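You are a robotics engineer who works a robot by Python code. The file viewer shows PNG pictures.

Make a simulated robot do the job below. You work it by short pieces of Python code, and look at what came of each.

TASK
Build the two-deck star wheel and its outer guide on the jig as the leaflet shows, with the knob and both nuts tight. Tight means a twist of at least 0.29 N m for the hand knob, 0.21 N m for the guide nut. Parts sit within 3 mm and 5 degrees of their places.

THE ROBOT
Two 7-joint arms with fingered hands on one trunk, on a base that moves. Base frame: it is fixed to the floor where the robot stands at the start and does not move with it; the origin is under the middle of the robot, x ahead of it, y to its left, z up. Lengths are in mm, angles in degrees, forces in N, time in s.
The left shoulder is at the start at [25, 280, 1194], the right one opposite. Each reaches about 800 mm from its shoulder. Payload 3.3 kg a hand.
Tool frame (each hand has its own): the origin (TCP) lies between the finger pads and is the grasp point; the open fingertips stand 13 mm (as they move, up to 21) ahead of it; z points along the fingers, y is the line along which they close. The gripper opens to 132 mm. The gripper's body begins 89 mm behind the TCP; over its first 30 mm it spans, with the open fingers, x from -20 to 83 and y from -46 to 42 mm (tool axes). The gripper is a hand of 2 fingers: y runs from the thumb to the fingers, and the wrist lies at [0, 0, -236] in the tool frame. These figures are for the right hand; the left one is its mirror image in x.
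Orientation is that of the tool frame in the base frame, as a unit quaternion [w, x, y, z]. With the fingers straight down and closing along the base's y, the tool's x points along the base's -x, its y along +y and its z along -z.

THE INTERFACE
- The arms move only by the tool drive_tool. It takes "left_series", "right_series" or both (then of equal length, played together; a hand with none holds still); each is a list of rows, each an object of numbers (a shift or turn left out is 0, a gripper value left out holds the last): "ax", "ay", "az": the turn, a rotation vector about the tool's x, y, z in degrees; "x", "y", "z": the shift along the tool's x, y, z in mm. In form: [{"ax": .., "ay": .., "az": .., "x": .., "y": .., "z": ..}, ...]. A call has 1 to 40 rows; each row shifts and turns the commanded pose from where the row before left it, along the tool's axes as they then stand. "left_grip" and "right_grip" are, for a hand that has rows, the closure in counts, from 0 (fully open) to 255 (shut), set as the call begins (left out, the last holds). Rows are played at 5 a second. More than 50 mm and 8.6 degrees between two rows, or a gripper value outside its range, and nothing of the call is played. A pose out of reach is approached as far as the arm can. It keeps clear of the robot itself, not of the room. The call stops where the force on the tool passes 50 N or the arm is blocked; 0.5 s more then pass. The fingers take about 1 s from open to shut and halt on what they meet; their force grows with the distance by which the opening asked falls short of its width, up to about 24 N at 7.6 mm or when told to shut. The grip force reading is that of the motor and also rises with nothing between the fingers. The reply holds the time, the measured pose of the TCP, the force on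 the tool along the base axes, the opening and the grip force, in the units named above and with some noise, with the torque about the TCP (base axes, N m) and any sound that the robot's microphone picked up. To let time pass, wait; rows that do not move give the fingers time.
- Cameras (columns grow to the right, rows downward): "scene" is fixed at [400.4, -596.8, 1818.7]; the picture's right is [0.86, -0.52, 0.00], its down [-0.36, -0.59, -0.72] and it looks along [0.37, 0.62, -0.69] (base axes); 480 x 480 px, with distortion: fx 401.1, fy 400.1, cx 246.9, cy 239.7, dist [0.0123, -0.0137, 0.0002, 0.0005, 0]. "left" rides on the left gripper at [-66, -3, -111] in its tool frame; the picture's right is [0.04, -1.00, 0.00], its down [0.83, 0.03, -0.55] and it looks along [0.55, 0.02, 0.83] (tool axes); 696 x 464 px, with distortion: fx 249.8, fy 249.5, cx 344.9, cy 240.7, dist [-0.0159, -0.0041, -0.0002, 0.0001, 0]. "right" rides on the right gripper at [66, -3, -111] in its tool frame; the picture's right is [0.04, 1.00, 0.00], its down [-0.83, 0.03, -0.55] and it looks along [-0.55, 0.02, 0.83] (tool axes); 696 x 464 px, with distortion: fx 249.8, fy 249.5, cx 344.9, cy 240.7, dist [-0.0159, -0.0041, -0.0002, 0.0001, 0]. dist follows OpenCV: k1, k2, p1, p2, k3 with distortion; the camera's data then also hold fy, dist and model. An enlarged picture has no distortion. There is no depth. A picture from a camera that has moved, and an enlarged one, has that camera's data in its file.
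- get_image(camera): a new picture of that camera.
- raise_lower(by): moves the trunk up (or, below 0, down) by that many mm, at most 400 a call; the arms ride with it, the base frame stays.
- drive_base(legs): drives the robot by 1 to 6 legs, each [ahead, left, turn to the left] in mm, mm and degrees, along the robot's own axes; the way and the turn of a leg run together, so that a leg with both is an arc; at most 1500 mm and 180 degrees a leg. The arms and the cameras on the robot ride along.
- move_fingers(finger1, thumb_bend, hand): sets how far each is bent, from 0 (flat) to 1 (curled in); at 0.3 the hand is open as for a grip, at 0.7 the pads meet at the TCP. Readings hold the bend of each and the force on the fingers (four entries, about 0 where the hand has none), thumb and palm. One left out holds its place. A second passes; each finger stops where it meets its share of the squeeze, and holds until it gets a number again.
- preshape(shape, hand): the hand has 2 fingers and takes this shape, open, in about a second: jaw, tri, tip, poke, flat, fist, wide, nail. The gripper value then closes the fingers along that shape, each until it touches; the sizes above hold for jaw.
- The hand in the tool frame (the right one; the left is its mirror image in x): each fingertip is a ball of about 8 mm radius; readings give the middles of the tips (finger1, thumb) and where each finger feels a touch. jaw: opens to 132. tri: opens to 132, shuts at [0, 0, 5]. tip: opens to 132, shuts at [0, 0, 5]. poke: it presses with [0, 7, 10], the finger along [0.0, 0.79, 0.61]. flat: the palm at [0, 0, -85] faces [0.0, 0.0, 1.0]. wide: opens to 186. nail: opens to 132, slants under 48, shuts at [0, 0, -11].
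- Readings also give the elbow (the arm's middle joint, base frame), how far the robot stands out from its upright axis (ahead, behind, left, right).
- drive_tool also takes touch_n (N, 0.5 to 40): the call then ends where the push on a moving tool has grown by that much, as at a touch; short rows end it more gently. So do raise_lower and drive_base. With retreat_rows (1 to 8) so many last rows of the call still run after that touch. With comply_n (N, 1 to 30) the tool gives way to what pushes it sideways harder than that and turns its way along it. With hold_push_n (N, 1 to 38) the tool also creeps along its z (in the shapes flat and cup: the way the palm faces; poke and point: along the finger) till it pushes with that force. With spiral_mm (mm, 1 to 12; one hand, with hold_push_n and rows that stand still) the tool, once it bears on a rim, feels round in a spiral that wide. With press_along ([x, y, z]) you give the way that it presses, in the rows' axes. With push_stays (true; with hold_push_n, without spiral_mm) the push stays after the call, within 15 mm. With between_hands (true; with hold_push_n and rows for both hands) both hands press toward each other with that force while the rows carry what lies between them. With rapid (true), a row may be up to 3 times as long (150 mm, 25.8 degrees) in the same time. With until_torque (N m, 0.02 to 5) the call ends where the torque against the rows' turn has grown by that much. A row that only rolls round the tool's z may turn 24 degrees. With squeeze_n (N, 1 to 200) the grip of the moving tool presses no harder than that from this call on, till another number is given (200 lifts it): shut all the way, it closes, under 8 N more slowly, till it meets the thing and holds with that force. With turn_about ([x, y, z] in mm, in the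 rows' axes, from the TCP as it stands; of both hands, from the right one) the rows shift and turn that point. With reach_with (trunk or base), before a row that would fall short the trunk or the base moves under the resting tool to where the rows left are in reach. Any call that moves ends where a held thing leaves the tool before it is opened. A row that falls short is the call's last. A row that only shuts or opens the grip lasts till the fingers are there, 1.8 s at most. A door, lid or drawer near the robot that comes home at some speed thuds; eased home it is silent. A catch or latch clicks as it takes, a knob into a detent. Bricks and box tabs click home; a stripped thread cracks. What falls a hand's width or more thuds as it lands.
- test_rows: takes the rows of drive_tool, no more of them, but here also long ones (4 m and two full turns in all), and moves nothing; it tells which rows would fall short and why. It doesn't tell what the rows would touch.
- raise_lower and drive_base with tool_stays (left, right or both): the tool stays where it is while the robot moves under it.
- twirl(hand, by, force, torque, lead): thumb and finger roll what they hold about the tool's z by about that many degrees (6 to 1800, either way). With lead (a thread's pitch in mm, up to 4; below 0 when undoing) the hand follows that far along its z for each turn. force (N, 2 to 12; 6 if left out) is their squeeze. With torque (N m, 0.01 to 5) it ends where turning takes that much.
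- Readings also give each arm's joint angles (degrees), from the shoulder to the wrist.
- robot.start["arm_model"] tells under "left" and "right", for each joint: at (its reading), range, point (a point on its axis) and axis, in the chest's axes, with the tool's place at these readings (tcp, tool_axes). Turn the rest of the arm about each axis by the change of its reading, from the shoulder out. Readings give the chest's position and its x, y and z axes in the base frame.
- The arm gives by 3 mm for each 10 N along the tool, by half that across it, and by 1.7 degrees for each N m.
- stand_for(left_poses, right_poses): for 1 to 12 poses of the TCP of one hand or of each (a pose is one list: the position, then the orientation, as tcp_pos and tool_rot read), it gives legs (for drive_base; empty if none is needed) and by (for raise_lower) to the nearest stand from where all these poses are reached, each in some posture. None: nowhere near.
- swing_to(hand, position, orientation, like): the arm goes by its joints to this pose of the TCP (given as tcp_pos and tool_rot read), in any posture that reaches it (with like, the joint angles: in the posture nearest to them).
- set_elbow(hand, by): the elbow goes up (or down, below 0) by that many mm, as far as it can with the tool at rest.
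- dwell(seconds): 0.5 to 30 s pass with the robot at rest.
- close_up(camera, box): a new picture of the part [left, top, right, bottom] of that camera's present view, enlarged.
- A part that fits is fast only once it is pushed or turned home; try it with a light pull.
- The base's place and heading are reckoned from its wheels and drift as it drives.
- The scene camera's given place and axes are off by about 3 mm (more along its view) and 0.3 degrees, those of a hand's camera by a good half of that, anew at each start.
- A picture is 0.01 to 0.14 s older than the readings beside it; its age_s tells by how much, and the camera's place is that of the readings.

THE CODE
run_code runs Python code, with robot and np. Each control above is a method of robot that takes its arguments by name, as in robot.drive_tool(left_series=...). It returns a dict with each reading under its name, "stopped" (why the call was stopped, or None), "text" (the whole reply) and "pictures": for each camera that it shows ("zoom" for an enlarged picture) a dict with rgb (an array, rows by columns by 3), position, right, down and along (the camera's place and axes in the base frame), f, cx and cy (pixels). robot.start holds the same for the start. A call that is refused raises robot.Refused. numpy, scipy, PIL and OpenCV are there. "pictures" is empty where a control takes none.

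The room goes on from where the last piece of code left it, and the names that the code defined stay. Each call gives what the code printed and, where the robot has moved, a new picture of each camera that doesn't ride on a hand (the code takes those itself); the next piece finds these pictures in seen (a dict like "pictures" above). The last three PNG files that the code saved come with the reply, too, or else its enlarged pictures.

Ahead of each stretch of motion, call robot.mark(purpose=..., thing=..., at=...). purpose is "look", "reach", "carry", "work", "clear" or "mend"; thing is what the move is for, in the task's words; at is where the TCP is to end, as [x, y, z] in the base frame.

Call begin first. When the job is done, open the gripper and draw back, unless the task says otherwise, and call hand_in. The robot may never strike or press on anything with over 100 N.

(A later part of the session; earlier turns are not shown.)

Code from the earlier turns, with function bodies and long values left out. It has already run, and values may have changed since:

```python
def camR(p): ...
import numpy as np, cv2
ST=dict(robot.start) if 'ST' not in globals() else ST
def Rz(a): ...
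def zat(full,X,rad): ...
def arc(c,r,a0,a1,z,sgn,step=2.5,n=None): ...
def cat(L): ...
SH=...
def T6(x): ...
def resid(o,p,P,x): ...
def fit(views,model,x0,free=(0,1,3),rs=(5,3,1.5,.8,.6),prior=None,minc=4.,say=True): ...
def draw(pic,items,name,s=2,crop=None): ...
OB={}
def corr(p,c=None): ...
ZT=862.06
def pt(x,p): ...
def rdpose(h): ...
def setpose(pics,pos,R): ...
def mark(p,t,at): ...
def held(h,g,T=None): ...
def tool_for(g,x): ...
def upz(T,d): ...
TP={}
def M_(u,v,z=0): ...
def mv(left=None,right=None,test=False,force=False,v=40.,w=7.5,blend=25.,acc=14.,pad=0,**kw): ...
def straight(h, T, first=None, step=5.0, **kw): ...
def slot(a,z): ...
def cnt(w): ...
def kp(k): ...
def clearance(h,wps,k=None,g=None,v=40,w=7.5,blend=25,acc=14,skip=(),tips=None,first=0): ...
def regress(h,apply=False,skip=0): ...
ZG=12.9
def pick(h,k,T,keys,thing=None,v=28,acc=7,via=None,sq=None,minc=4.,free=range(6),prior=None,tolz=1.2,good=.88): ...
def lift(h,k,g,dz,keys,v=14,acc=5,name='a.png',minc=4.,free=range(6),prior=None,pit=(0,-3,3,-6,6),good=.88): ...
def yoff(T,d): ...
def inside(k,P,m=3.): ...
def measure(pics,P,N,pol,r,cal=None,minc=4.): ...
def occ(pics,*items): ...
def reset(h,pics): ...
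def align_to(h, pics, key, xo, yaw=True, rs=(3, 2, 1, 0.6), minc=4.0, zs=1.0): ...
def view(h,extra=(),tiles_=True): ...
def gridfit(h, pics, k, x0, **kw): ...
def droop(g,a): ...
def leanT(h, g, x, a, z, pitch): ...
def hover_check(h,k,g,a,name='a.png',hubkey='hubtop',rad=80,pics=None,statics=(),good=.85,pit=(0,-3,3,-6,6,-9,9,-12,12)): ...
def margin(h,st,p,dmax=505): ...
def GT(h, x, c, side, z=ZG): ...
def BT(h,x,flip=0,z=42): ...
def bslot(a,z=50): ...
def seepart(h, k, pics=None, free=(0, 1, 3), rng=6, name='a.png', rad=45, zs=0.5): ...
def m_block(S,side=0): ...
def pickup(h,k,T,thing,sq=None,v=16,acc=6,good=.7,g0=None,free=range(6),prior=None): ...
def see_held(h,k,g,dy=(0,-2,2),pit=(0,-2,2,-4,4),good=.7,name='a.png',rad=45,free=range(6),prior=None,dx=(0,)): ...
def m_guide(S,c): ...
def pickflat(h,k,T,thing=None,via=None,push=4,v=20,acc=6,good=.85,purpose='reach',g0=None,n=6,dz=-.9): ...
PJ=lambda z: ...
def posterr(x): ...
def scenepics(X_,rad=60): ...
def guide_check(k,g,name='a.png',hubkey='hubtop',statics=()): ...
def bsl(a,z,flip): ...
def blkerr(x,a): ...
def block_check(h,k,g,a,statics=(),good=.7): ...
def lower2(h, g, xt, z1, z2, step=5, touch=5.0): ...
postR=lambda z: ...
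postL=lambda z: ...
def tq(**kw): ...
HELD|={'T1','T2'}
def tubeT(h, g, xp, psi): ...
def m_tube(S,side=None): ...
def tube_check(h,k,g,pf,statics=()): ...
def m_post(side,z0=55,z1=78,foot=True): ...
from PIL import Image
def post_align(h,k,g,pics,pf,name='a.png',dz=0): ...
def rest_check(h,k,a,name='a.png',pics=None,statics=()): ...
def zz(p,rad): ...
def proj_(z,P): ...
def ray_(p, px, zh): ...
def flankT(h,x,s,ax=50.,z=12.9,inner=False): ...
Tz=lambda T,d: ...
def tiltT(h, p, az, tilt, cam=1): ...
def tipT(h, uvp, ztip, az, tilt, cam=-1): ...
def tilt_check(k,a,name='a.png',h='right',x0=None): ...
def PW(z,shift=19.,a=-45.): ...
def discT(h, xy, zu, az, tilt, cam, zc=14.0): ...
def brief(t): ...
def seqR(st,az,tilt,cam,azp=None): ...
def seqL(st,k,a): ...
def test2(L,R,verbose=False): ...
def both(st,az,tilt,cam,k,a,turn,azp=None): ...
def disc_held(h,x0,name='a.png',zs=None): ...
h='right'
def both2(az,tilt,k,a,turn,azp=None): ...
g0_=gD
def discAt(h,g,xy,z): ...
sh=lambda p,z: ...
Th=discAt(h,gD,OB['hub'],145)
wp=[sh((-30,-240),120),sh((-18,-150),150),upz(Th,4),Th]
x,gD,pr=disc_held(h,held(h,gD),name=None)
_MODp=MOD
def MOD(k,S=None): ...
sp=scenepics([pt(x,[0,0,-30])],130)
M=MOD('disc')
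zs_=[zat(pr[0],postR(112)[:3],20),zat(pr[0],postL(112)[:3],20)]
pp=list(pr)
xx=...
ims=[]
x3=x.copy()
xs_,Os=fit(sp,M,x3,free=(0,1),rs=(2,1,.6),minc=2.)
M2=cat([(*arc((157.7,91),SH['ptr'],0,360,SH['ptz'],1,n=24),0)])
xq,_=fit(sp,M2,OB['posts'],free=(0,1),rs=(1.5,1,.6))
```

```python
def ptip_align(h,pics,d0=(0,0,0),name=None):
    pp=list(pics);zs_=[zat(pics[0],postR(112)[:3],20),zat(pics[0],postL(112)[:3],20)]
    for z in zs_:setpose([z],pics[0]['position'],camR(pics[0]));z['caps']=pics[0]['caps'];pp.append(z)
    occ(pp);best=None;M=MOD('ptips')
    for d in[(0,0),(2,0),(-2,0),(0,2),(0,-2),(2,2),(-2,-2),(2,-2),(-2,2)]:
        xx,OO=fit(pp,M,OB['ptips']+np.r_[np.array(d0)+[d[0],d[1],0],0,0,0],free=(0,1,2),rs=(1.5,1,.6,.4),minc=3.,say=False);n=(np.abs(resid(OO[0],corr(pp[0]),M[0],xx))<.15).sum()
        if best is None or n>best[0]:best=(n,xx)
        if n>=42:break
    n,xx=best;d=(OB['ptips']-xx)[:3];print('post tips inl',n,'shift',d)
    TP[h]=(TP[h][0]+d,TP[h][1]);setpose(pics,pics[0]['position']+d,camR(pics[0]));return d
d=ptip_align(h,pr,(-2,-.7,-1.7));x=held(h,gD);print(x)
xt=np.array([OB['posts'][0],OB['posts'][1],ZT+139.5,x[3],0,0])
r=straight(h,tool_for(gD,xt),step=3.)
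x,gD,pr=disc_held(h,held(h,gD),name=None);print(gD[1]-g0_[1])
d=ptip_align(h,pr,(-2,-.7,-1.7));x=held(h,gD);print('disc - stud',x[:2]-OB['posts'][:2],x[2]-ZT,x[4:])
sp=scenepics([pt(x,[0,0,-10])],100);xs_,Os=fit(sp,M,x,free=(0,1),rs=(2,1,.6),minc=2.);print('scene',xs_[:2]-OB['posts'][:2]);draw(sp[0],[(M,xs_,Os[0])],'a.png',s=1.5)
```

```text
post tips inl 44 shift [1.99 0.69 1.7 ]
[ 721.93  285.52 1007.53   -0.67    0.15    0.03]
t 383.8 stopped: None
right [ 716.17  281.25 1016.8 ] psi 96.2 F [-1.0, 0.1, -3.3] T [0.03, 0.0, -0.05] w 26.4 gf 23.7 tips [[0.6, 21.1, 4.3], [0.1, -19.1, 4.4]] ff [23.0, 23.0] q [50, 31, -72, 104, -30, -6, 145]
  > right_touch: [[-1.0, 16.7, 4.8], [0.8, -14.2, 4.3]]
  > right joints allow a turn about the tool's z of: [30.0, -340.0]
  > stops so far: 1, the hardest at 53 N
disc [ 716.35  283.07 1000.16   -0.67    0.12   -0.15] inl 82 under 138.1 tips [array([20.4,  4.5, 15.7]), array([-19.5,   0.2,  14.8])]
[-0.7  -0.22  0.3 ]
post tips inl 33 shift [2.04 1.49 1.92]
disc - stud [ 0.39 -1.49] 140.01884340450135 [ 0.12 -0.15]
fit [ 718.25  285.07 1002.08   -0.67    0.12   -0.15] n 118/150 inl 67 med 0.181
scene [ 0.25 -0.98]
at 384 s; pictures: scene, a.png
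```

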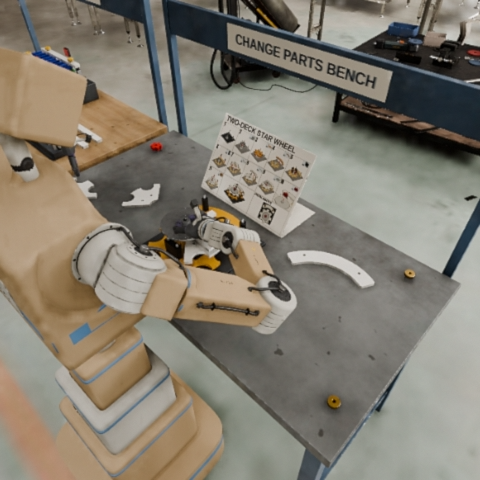

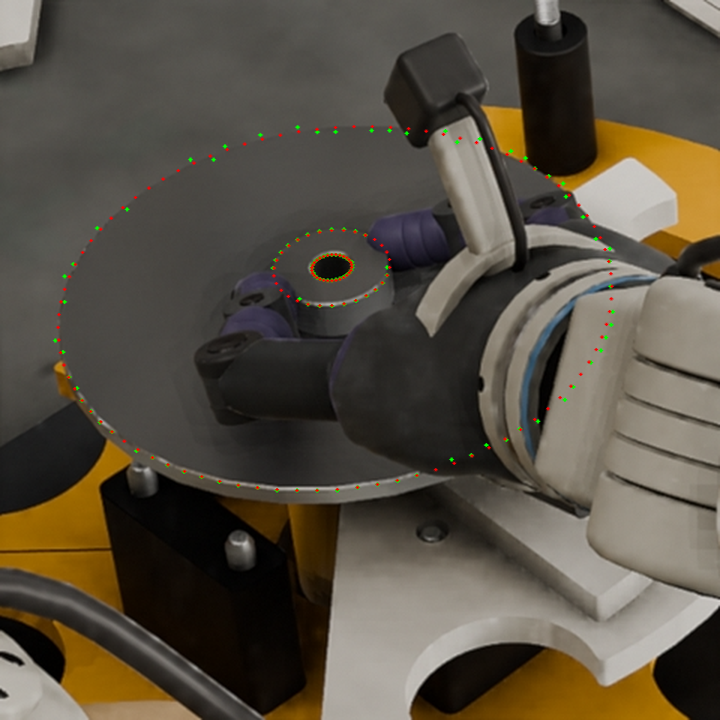

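```python
xt=np.array([OB['posts'][0],OB['posts'][1]-.2,ZT+124,x[3],0,0])
r,zb=lower2(h,gD,xt,138.5,124,step=3.,touch=4.)
x,gD,pr=disc_held(h,held(h,gD),name=None);print(gD[1]-g0_[1])
d=ptip_align(h,pr,(-2,-1,-1.8));x=held(h,gD);print('disc - stud',x[:2]-OB['posts'][:2],x[2]-ZT,x[4:])
sp=scenepics([pt(x,[0,0,-10])],110);draw(sp[0],[(M,x)],'a.png',s=2)
```

```text
t 385.6 stopped: None
right [ 716.51  283.55 1000.6 ] psi 96.0 F [-0.2, 0.5, -2.8] T [0.04, -0.01, -0.02] w 26.4 gf 24.1 tips [[0.6, 21.1, 4.3], [0.1, -19.1, 4.4]] ff [23.3, 23.0] q [49, 30, -73, 101, -28, -5, 142]
  > right_touch: [[-0.5, 16.3, 4.9], [-0.5, -14.0, 3.8]]
  > right joints allow a turn about the tool's z of: [60.0, -340.0]
  > stops so far: 1, the hardest at 53 N
part bottom by readings 121.8
disc [716.39 284.14 984.01  -0.6   -0.12  -1.23] inl 70 under 121.9 tips [array([20.5,  4.6, 15.6]), array([-19.5,   0.4,  14.8])]
[-0.78 -0.23 -0.1 ]
post tips inl 37 shift [1.23 2.11 1.83]
disc - stud [-0.37  0.2 ] 123.77401818094938 [-0.12 -1.23]
at 386 s; pictures: scene, a.png
```

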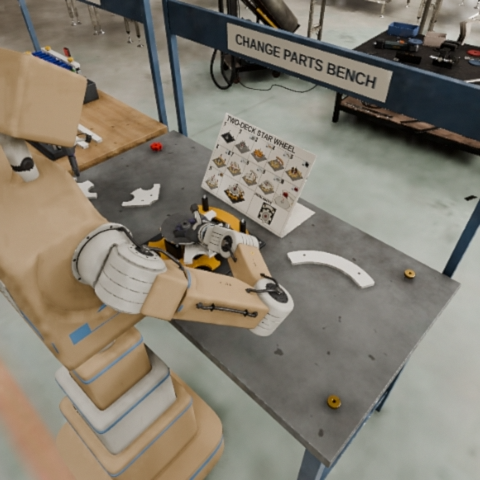

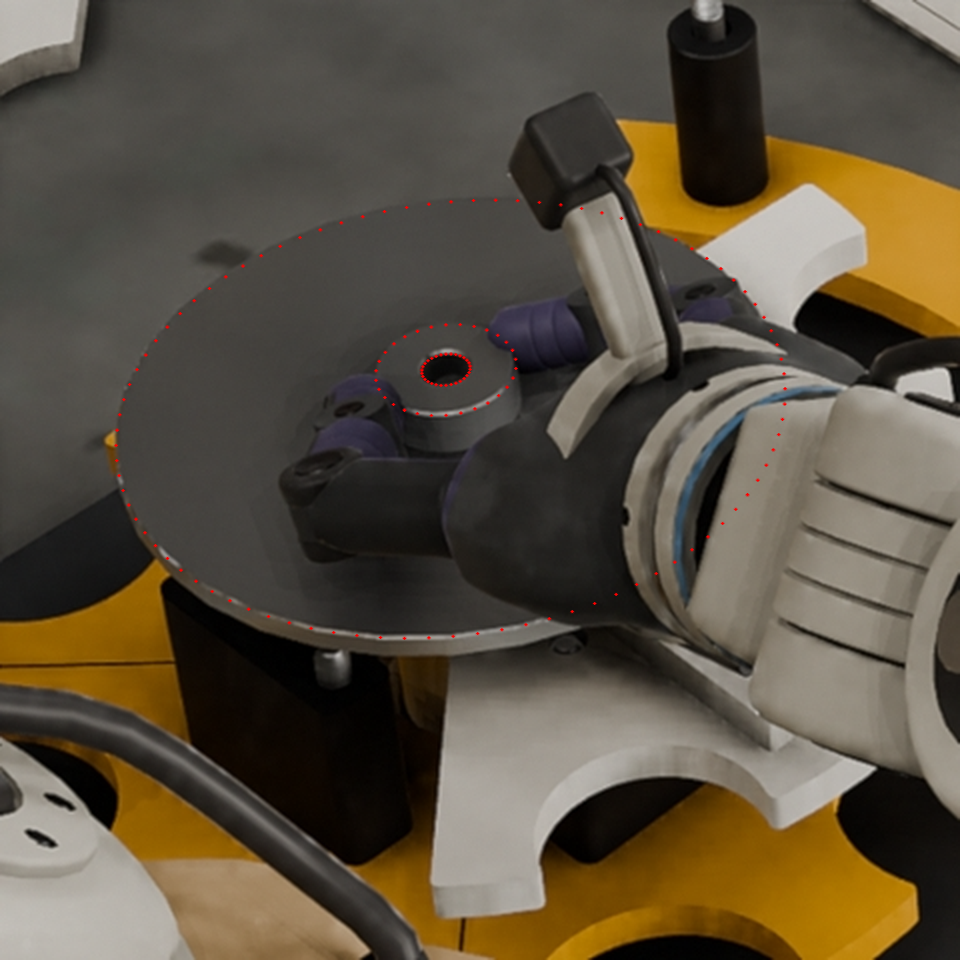

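```python
OB['disc']=x.copy();h='left';TP[h]=rdpose(h)
T=flankT(h,OB['W4'],-1,ax=63,z=ZG)
mark('reach','white segment',T[0])
r=mv(left=[upz(T,36)],v=14,acc=5,left_grip=cnt(112))
pics=seepart(h,'W4',rad=110)
T=flankT(h,OB['W4'],-1,ax=63,z=ZG)
print(tq(left=[upz(T,20),upz(T,-1)],v=14,acc=5))
```

```text
6 rows t 387.8 stopped: None
left [511.29 817.69 910.9 ] psi -9.2 F [-0.4, -0.4, -0.7] T [0.0, -0.01, 0.04] w 110.1 gf 0.1 tips [[0.0, 63.6, 4.8], [0.7, -64.1, 5.5]] ff [0.0, 0.0] q [90, 66, -118, 60, -64, 14, 151]
  > right_touch: [[0.6, 16.7, 5.0], [0.1, -13.2, 4.3]]
  > left joints allow a turn about the tool's z of: [330.0, -30.0]
  > stops so far: 1, the hardest at 53 N
W4 [426.13 813.67 861.11  15.9    0.     0.  ] inl 175/196 moved [-0.99  0.76 -0.95 -0.05  0.    0.  ]
(True, '6 rows; every row is in reach')
at 388 s; pictures: scene, a.png
```

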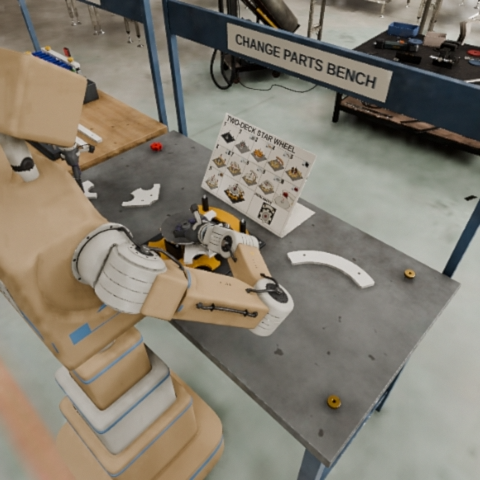

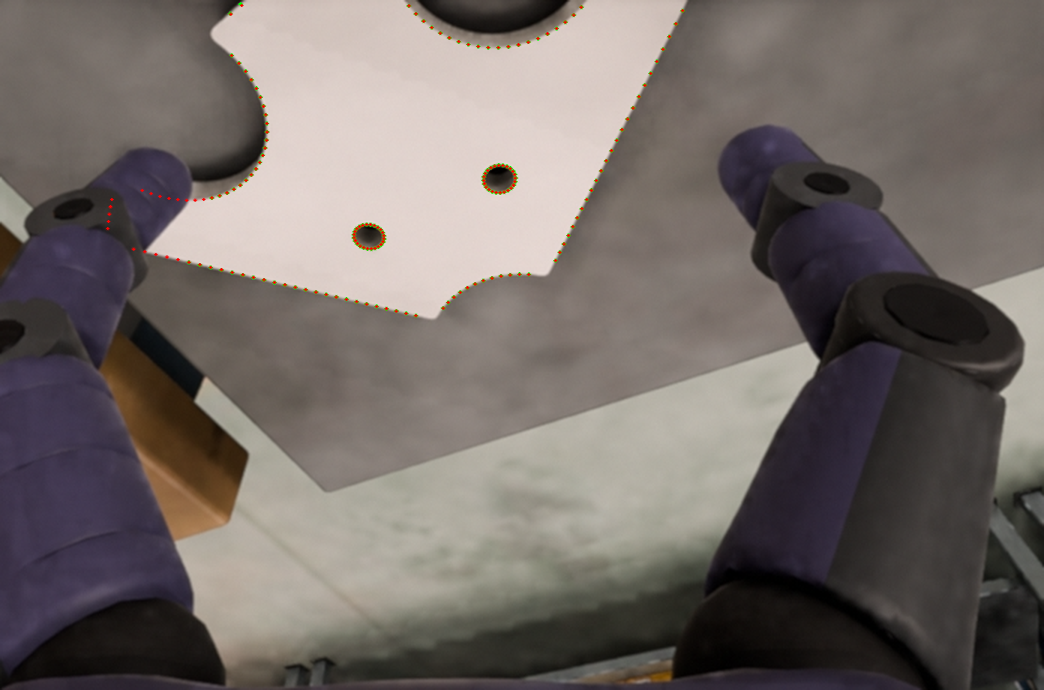

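```python
x,gW4,pics=pickflat(h,'W4',T,thing='white segment',via=[upz(T,18)],v=14,acc=5)
R_,t_=T6(x);print([(R_.T@(TP[h][0]+TP[h][1]@np.array(q)-t_)).round(1) for q in ST['left_fingertips']])
def slotO(a,z,o):
    s=slot(a,z);s[:3]=pt(s,[o,0,0]);return s
g=gW4;p0=TP[h];Th=tool_for(g,slotO(180,117,70))
rot=lambda d:Rz(d)@p0[1]
wp=[upz(p0,30),(M_(-70,450,62),rot(-65)),(M_(-100,270,105),rot(-140)),(M_(-148,110,130),Th[1]),Th]
HELD.discard('disc');[clearance(h,wp,'W4',droop(g,d_),first=3) for d_ in(-7,7)];HELD.add('disc')
print(tq(left=wp,v=32,w=8,acc=6))
```

```text
6 rows t 389.4 stopped: None
left [510.8  818.09 873.5 ] psi -10.0 F [0.0, -0.7, 0.6] T [0.01, -0.02, -0.03] w 110.1 gf 0.0 tips [[0.0, 63.6, 4.8], [0.7, -64.1, 5.5]] ff [0.6, 0.1] q [81, 63, -118, 54, -57, 16, 151]
  > left_touch: [[-0.5, 69.0, 13.4], -]
  > right_touch: [[0.1, 17.1, 5.1], [-0.5, -13.9, 3.7]]
  > left joints allow a turn about the tool's z of: [330.0, -30.0]
  > stops so far: 1, the hardest at 53 N
t 391.9 stopped: None
left [511.   818.49 873.5 ] psi -10.0 F [0.4, 1.4, 3.6] T [0.13, -0.06, -0.02] w 85.1 gf 24.4 tips [[-0.1, 51.2, 5.5], [0.4, -53.3, 5.3]] ff [26.3, 20.7] q [81, 63, -118, 55, -57, 16, 151]
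  > left_mean force: [-0.08, 0.7, 4.43]
  > left_touch: [[0.4, 48.5, 5.5], [-2.2, -47.8, 4.0]]
  > right_mean force: [1.82, -0.62, -2.75]
  > right_touch: [[-0.2, 15.9, 4.3], [0.7, -14.0, 3.4]]
  > left joints allow a turn about the tool's z of: [330.0, -30.0]
  > stops so far: 1, the hardest at 53 N
fit [427.54 811.47 862.1   17.39  -0.25   0.22] inl 144/151 start (0, 0, 0, 0) above bench 0.04 origin in tool [ 81.79 -21.46  11.71]
TCP over the underside 12.0
[array([106. ,  27.3,   6.2]), array([ 57.9, -65.5,   6.3])]
clearance {'fingers': (53.6, 'W3', 25), 'part': (17.4, 'disc', 56)}
clearance {'fingers': (53.6, 'W3', 25), 'part': (15.7, 'disc', 56)}
(True, '32 rows; every row is in reach')
at 392 s; pictures: scene, a.png
```

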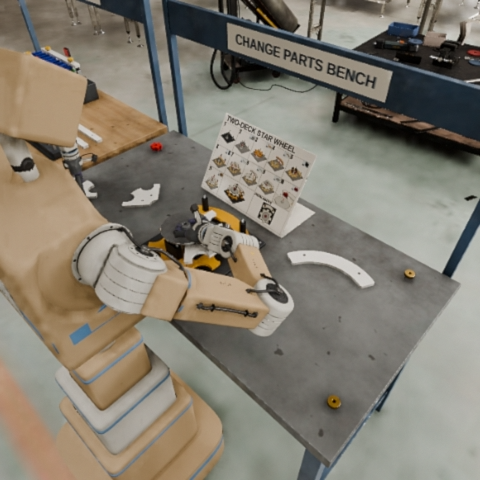

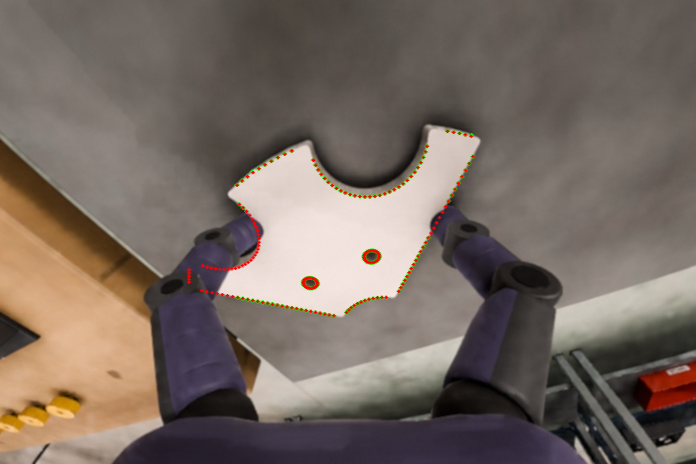

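```python
mark('carry','white segment',tool_for(g,slot(180,100))[0])
r=mv(left=wp,v=32,w=8,acc=6)
pics=view(h);reset(h,pics);occ(pics)
x,gW4,Oy=gridfit(h,pics,'W4',held(h,g),dy=(0,-2,2),pit=(0,-3,3,-6,6,-9,9),yaws=(0,-2,2),good=.85);print(x-slotO(180,117,70))
R_,t_=T6(x);print([(R_.T@(TP[h][0]+TP[h][1]@np.array(q)-t_)).round(1) for q in ST['left_fingertips']])
draw(pics[0],[(MOD('W4'),x)]+[(MOD(k),OB[k]) for k in('Y4','W2','disc','hubtop')],'a.png',s=2)
pr=view('right');Image.fromarray(pr[0]['rgb']).resize((1392,928),Image.BICUBIC).save('b.png')
```

```text
32 rows t 399.2 stopped: None
left [565.99 261.22 992.3 ] psi 168.8 F [0.7, -0.1, -0.9] T [0.0, -0.01, 0.02] w 81.9 gf 23.3 tips [[1.0, 48.7, 4.6], [-0.2, -51.7, 5.4]] ff [21.0, 20.0] q [104, -3, -107, 123, -67, 2, 96]
  > left_touch: [[-0.1, 48.2, 5.5], [-1.1, -47.1, 4.6]]
  > right_touch: [[0.5, 16.4, 3.8], [-0.6, -15.0, 4.0]]
  > left joints allow a turn about the tool's z of: [270.0, -80.0]
  > stops so far: 1, the hardest at 53 N
fit [ 646.48  270.33  964.   -161.56  -10.3    -5.89] inl 149/150 start (2, 0, -2, -3) above bench 101.94 origin in tool [ 76.79 -24.61  28.03]
[  -4.46    3.3   -15.06 -357.37  -10.3    -5.89]
[array([104.7,  25.5,   8.2]), array([ 56.6, -62.7,   6.4])]
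Traceback (most recent call last):
  File "code202", line 6, in <module>
    draw(pics[0],[(MOD('W4'),x)]+[(MOD(k),OB[k]) for k in('Y4','W2','disc','hubtop')],'a.png',s=2)
                                          ~~^^^
KeyError: 'hubtop'
at 399 s; pictures: scene, 4510_zoom.png, 4511_zoom.png, 4512_zoom.png
```

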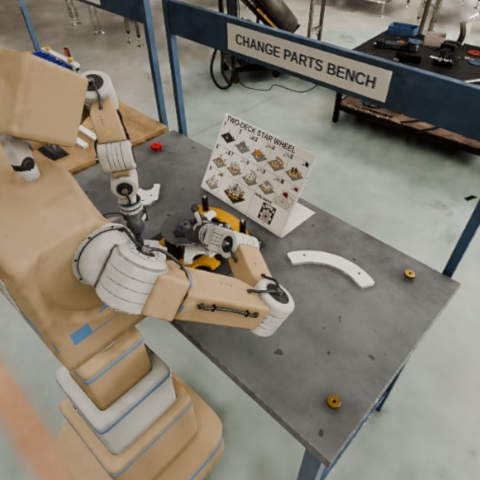

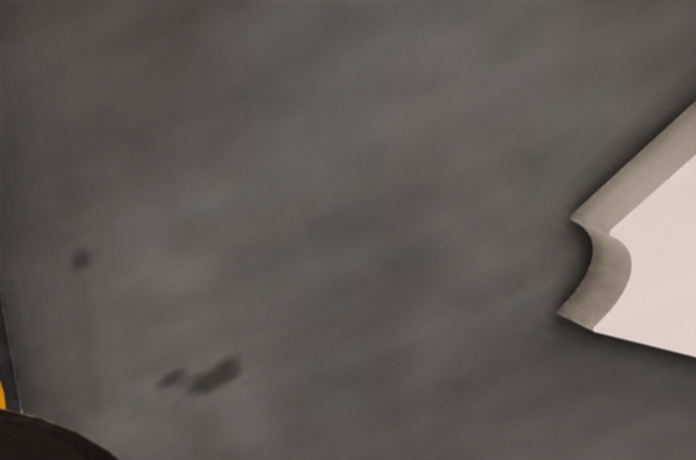

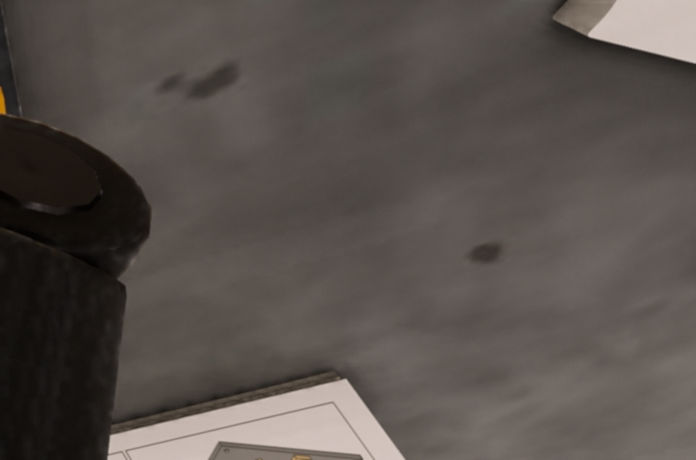

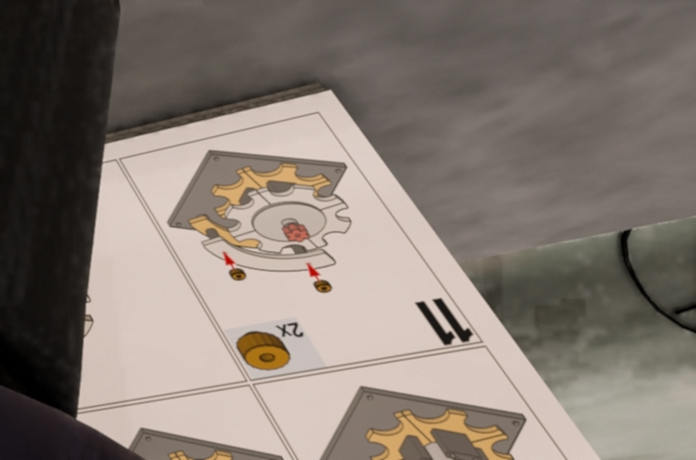

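```python
draw(pics[0],[(MOD('W4'),x)]+[(MOD(k),OB[k]) for k in('Y4','W2','disc')]+[(MOD('hubtop'),OB['hub'])],'a.png',s=2)
pr=view('right');Image.fromarray(pr[0]['rgb']).resize((1392,928),Image.BICUBIC).save('b.png')
g=gW4;xs4=x.copy();picsL=pics
for ex in(0,2,4):
    g2=droop(g,ex);print(ex,held(h,g2)[4:],tq(left=[tool_for(g2,slotO(180,113,64)),tool_for(g2,slotO(180,111,0)),tool_for(g2,slotO(180,100,0))],v=20,w=6,acc=8))
```

```text
0 [-10.3   -5.89] (True, '9 rows; every row is in reach')
2 [-8.56 -4.89] (True, '8 rows; every row is in reach')
4 [-6.82 -3.9 ] (True, '8 rows; every row is in reach')
at 399 s; pictures: scene, a.png, b.png
```

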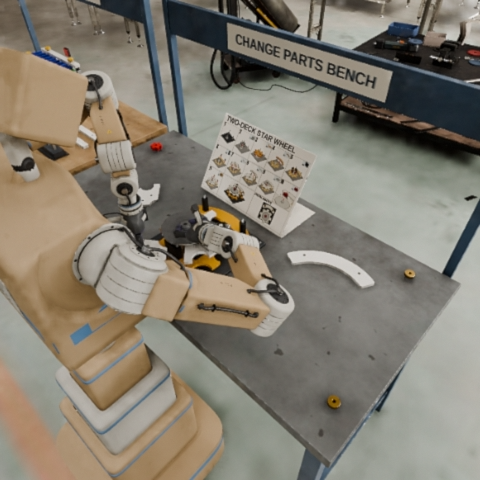

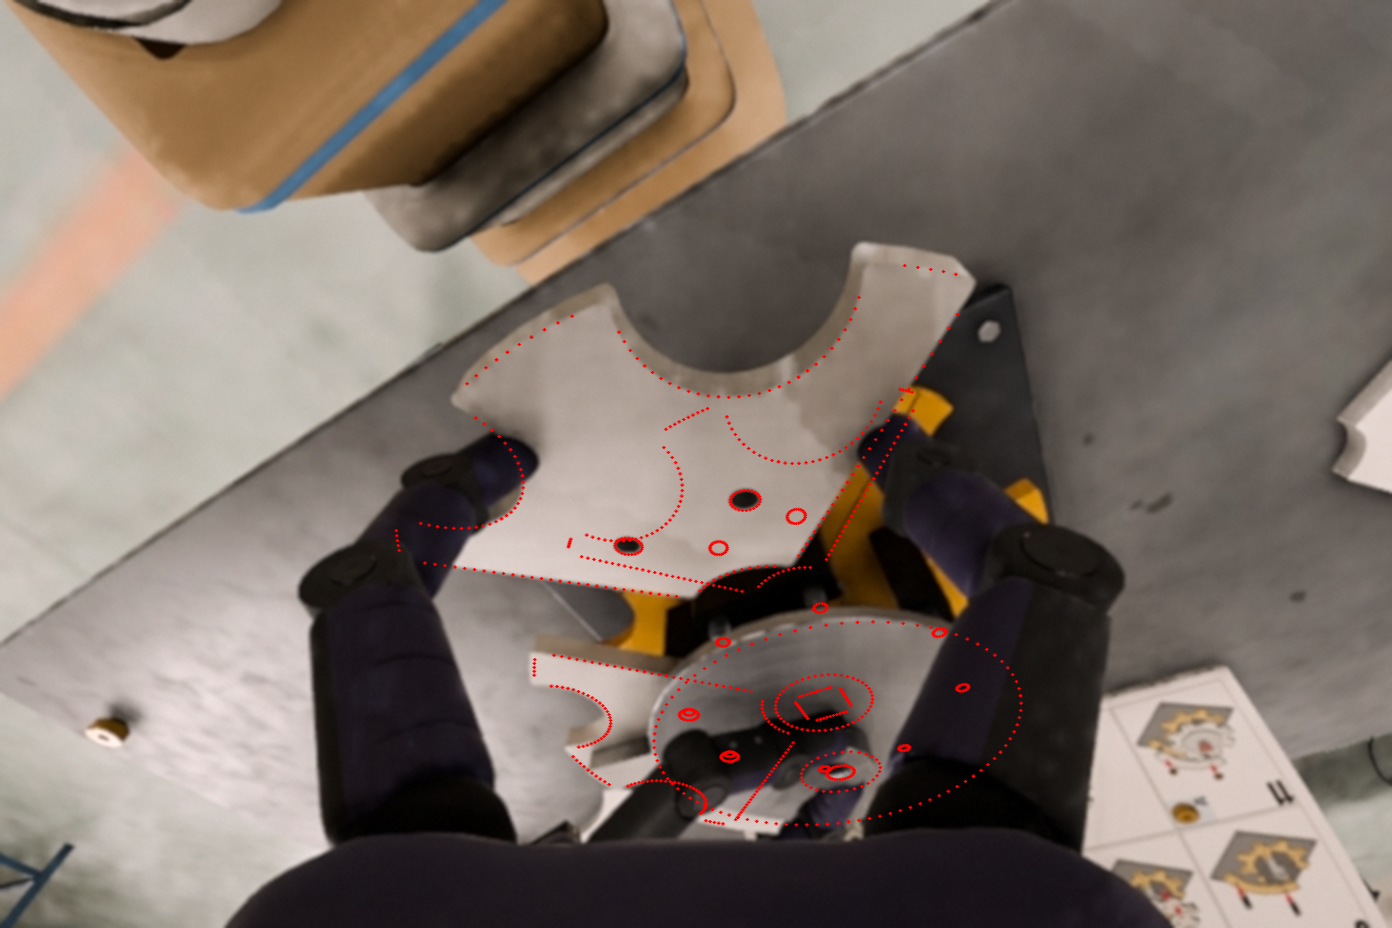

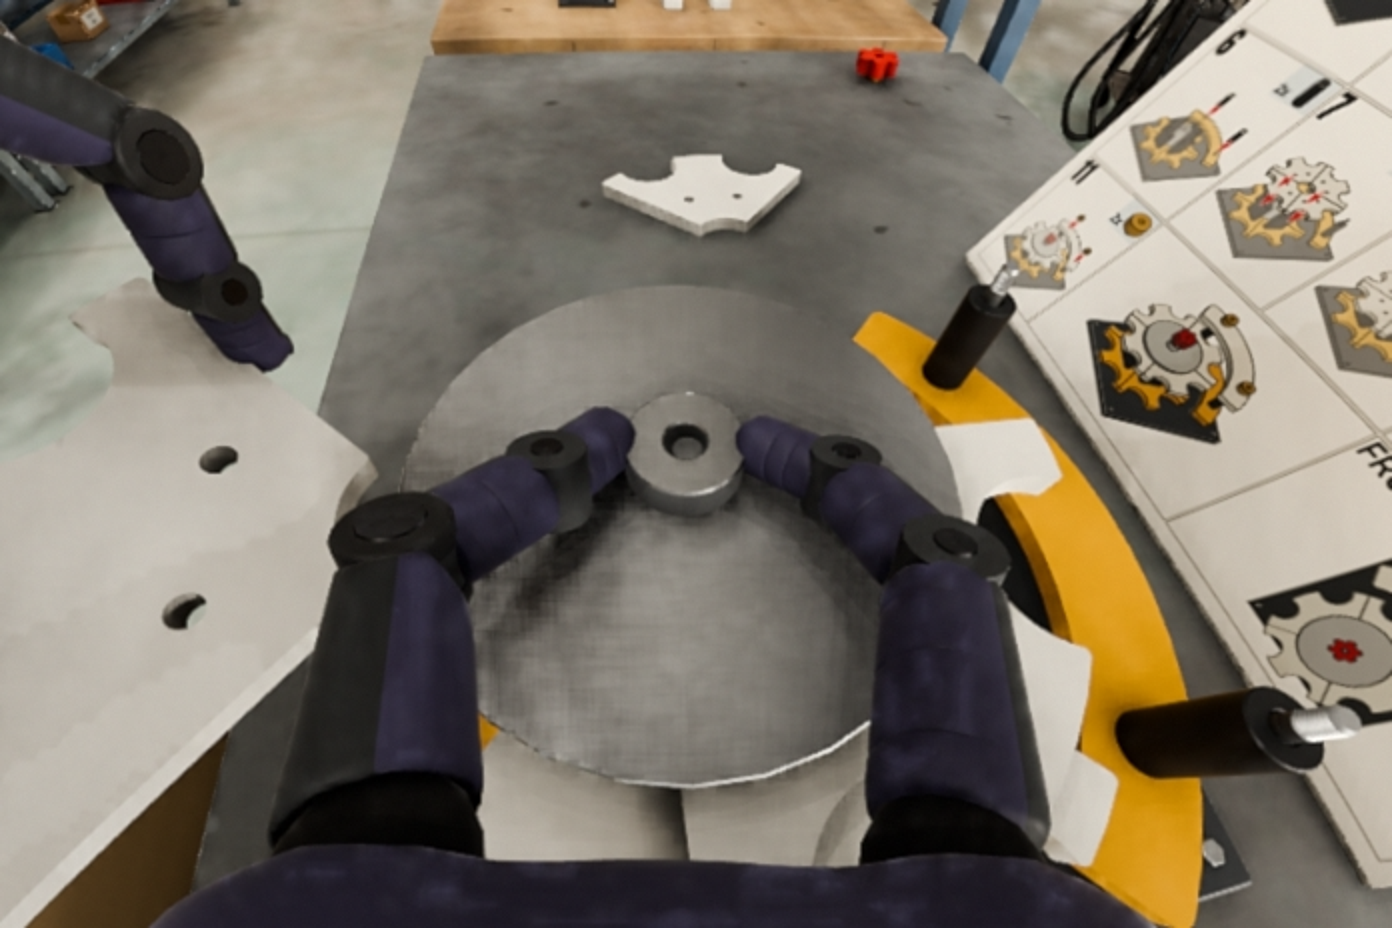

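```python
import inspect
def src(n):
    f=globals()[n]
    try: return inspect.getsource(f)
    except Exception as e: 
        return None
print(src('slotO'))
import dis
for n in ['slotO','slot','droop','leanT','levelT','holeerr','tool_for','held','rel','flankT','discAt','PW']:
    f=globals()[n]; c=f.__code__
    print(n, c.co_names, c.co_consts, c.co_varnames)
print('g',g); print('gW4',gW4); print('xs4',xs4); print('gD',gD)
for k in OB: print(k,np.round(OB[k],2))
```

```text
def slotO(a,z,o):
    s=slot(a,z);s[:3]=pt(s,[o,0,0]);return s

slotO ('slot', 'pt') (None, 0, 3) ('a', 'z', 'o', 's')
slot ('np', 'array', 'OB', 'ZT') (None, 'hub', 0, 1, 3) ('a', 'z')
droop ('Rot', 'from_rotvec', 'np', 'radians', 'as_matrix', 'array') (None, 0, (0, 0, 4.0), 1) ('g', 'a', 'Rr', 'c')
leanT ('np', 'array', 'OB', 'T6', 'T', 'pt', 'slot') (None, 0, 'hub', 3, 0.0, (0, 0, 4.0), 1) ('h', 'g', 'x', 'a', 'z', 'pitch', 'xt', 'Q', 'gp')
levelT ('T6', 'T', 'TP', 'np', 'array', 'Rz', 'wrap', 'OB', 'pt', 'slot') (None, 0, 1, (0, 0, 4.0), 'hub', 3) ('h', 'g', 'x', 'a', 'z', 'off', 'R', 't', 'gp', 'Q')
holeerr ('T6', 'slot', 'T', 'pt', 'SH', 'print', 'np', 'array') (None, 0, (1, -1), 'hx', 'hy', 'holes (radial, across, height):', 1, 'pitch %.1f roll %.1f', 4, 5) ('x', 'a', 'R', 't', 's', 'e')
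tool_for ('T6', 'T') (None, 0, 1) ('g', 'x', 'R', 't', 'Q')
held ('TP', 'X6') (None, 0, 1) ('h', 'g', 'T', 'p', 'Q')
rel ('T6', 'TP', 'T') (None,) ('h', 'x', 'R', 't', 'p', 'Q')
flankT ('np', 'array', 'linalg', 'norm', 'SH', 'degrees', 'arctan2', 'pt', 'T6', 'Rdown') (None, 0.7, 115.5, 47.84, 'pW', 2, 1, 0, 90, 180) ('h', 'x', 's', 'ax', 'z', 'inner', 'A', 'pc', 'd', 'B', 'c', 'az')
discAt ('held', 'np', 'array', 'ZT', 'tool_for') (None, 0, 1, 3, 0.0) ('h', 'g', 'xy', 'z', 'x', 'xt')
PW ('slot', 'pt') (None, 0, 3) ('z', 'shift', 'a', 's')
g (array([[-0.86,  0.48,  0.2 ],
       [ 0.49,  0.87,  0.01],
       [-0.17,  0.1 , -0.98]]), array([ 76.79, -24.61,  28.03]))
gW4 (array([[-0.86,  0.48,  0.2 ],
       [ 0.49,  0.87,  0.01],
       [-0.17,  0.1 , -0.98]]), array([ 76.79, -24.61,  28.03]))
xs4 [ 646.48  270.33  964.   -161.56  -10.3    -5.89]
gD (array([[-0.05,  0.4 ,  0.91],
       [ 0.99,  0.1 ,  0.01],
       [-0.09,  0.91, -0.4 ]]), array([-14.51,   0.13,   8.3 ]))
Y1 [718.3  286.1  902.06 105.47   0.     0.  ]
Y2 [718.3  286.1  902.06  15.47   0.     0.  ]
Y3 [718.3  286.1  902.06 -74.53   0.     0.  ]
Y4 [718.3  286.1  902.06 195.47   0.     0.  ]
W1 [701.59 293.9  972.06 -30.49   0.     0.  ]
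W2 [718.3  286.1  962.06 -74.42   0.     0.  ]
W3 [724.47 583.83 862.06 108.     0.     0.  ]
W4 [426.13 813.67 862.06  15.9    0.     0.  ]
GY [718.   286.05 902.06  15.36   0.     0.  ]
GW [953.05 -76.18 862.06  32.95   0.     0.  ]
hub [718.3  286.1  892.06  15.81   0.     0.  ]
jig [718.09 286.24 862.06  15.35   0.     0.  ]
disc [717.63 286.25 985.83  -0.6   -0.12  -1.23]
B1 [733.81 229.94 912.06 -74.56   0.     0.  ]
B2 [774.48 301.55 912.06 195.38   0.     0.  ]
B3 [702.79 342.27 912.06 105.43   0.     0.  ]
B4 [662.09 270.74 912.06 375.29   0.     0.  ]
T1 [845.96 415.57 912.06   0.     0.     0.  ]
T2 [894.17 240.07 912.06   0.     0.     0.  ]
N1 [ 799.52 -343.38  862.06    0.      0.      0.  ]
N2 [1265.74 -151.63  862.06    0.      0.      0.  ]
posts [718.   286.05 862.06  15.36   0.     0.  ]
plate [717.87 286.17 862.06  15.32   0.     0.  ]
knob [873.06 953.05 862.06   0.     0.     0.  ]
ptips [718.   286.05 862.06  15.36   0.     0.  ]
at 399 s; pictures: none, as the robot has not moved
```

```python
pl=view('left');pr=view('right')
from PIL import Image
Image.fromarray(pl[0]['rgb']).resize((1392,928)).save('a.png');Image.fromarray(pr[0]['rgb']).resize((1392,928)).save('b.png')
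ps=robot.get_image(camera='scene')['pictures']['scene']
zs_=zat(ps,M_(-40,0,100),260) if False else None
sp=scenepics(M_(-40,0,100),rad=220)
print(type(sp),len(sp));Image.fromarray(sp[-1]['rgb']).resize((960,960)).save('c.png')
print({k:v for k,v in ST.items() if 'left' in k or 'right' in k})
```

```text
Traceback (most recent call last):
  File "code209", line 6, in <module>
    sp=scenepics(M_(-40,0,100),rad=220)
  File "code91", line 9, in scenepics
    z=zat(f,q,rad);z['c']=C['s0'];L.append(z)
  File "code10", line 4, in zoomat
    uv=proj(pfull,X);d=(np.array(X)-pfull['position'])@camR(pfull)[2]
  File "code6", line 17, in proj
    K,D=camK(p); X=np.array(X,float); one=X.ndim==1; X=X.reshape(-1,3)
                                                       ~~~~~~~~~^^^^^^
ValueError: cannot reshape array of size 1 into shape (3)
at 399 s; pictures: a.png, b.png
```

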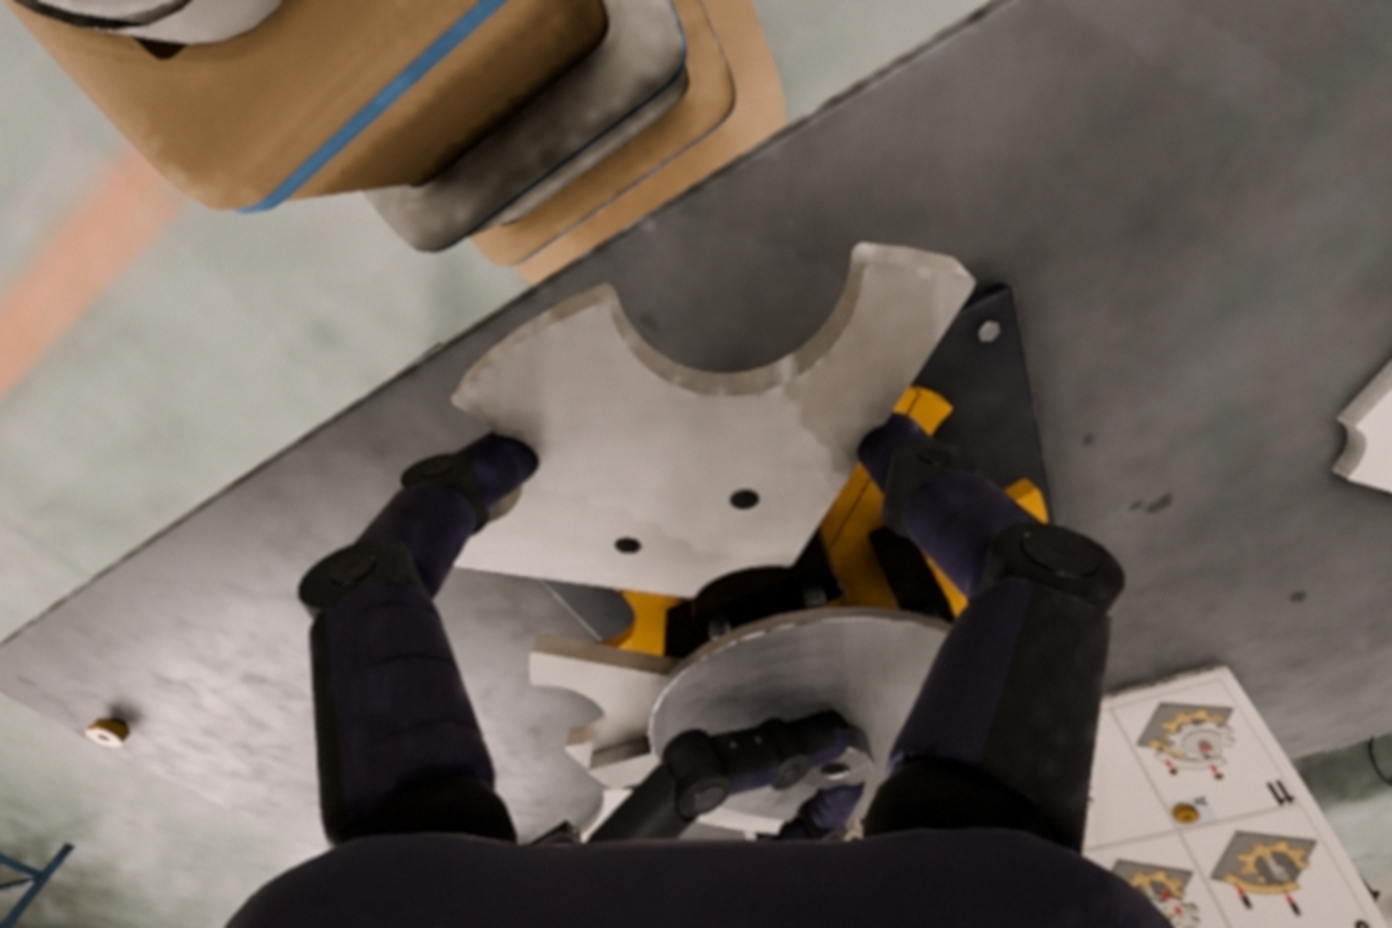

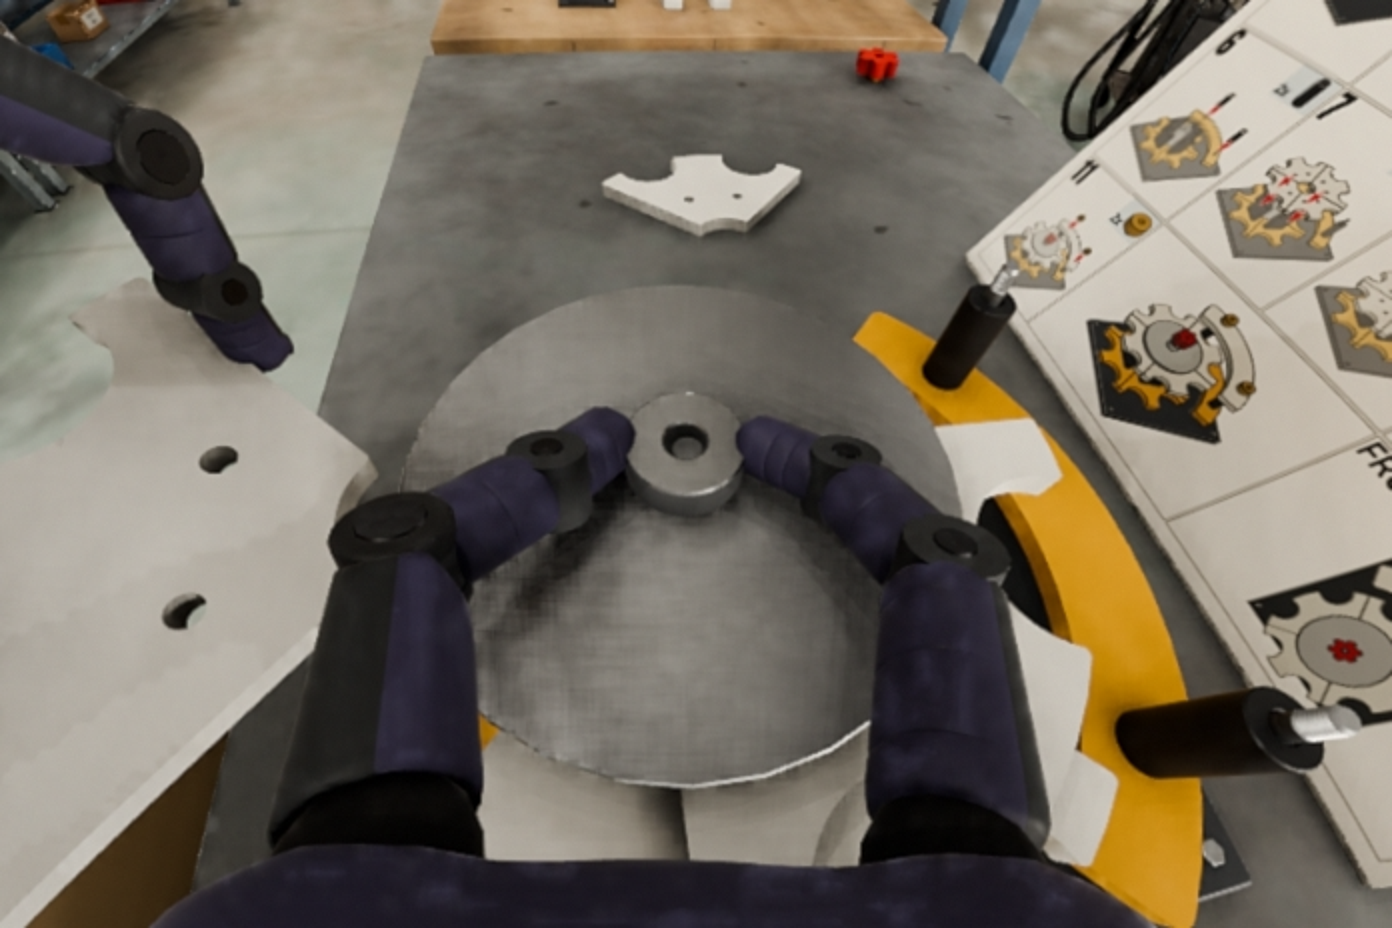

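```python
xD,gD,pr=disc_held('right',held('right',gD),name=None)
d=ptip_align('right',pr,(-2,-1,-1.8));xD=held('right',gD);print('disc',xD,xD[2]-ZT)
occ(pr,('disc',xD))
best=None;M=MOD('W4')
for dd in [(0,0,0),(2,0,0),(-2,0,0),(0,2,0),(0,-2,0),(0,0,2),(0,0,-2)]:
    x,O=fit(pr,M,xs4+np.r_[dd,0,0,0],free=(0,1,2),rs=(3,2,1,.6),say=False,minc=3.);e=np.abs(resid(O[0],corr(pr[0]),M[0],x));n=(e<.2).sum()
    print(dd,x-xs4,n,len(e))
    if best is None or n>best[0]:best=(n,x,O[0])
draw(pr[0],[(M,best[1],best[2]),(MOD('W1'),OB['W1']),(MOD('disc'),xD)],'a.png',s=2)
xr=best[1]
```

```text
disc [716.86 284.04 983.39  -0.6   -0.49   0.98] inl 81 under 121.3 tips [array([21.6,  4. , 15.3]), array([-19.7,   0.2,  14.8])]
post tips inl 44 shift [0.78 1.62 1.79]
disc [717.64 285.66 985.18  -0.6   -0.49   0.98] 123.12027083583189
(0, 0, 0) [ 0.44  1.02 -0.26  0.    0.    0.  ] 59 87
(2, 0, 0) [ 0.44  1.02 -0.26  0.    0.    0.  ] 59 87
(-2, 0, 0) [ 0.44  1.02 -0.26  0.    0.    0.  ] 59 87
(0, 2, 0) [ 0.44  1.02 -0.26  0.    0.    0.  ] 59 87
(0, -2, 0) [ 0.45  1.01 -0.26  0.    0.    0.  ] 59 87
(0, 0, 2) [ 0.44  1.02 -0.26  0.    0.    0.  ] 59 87
(0, 0, -2) [ 0.44  1.02 -0.26  0.    0.    0.  ] 59 87
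at 399 s; pictures: a.png
```

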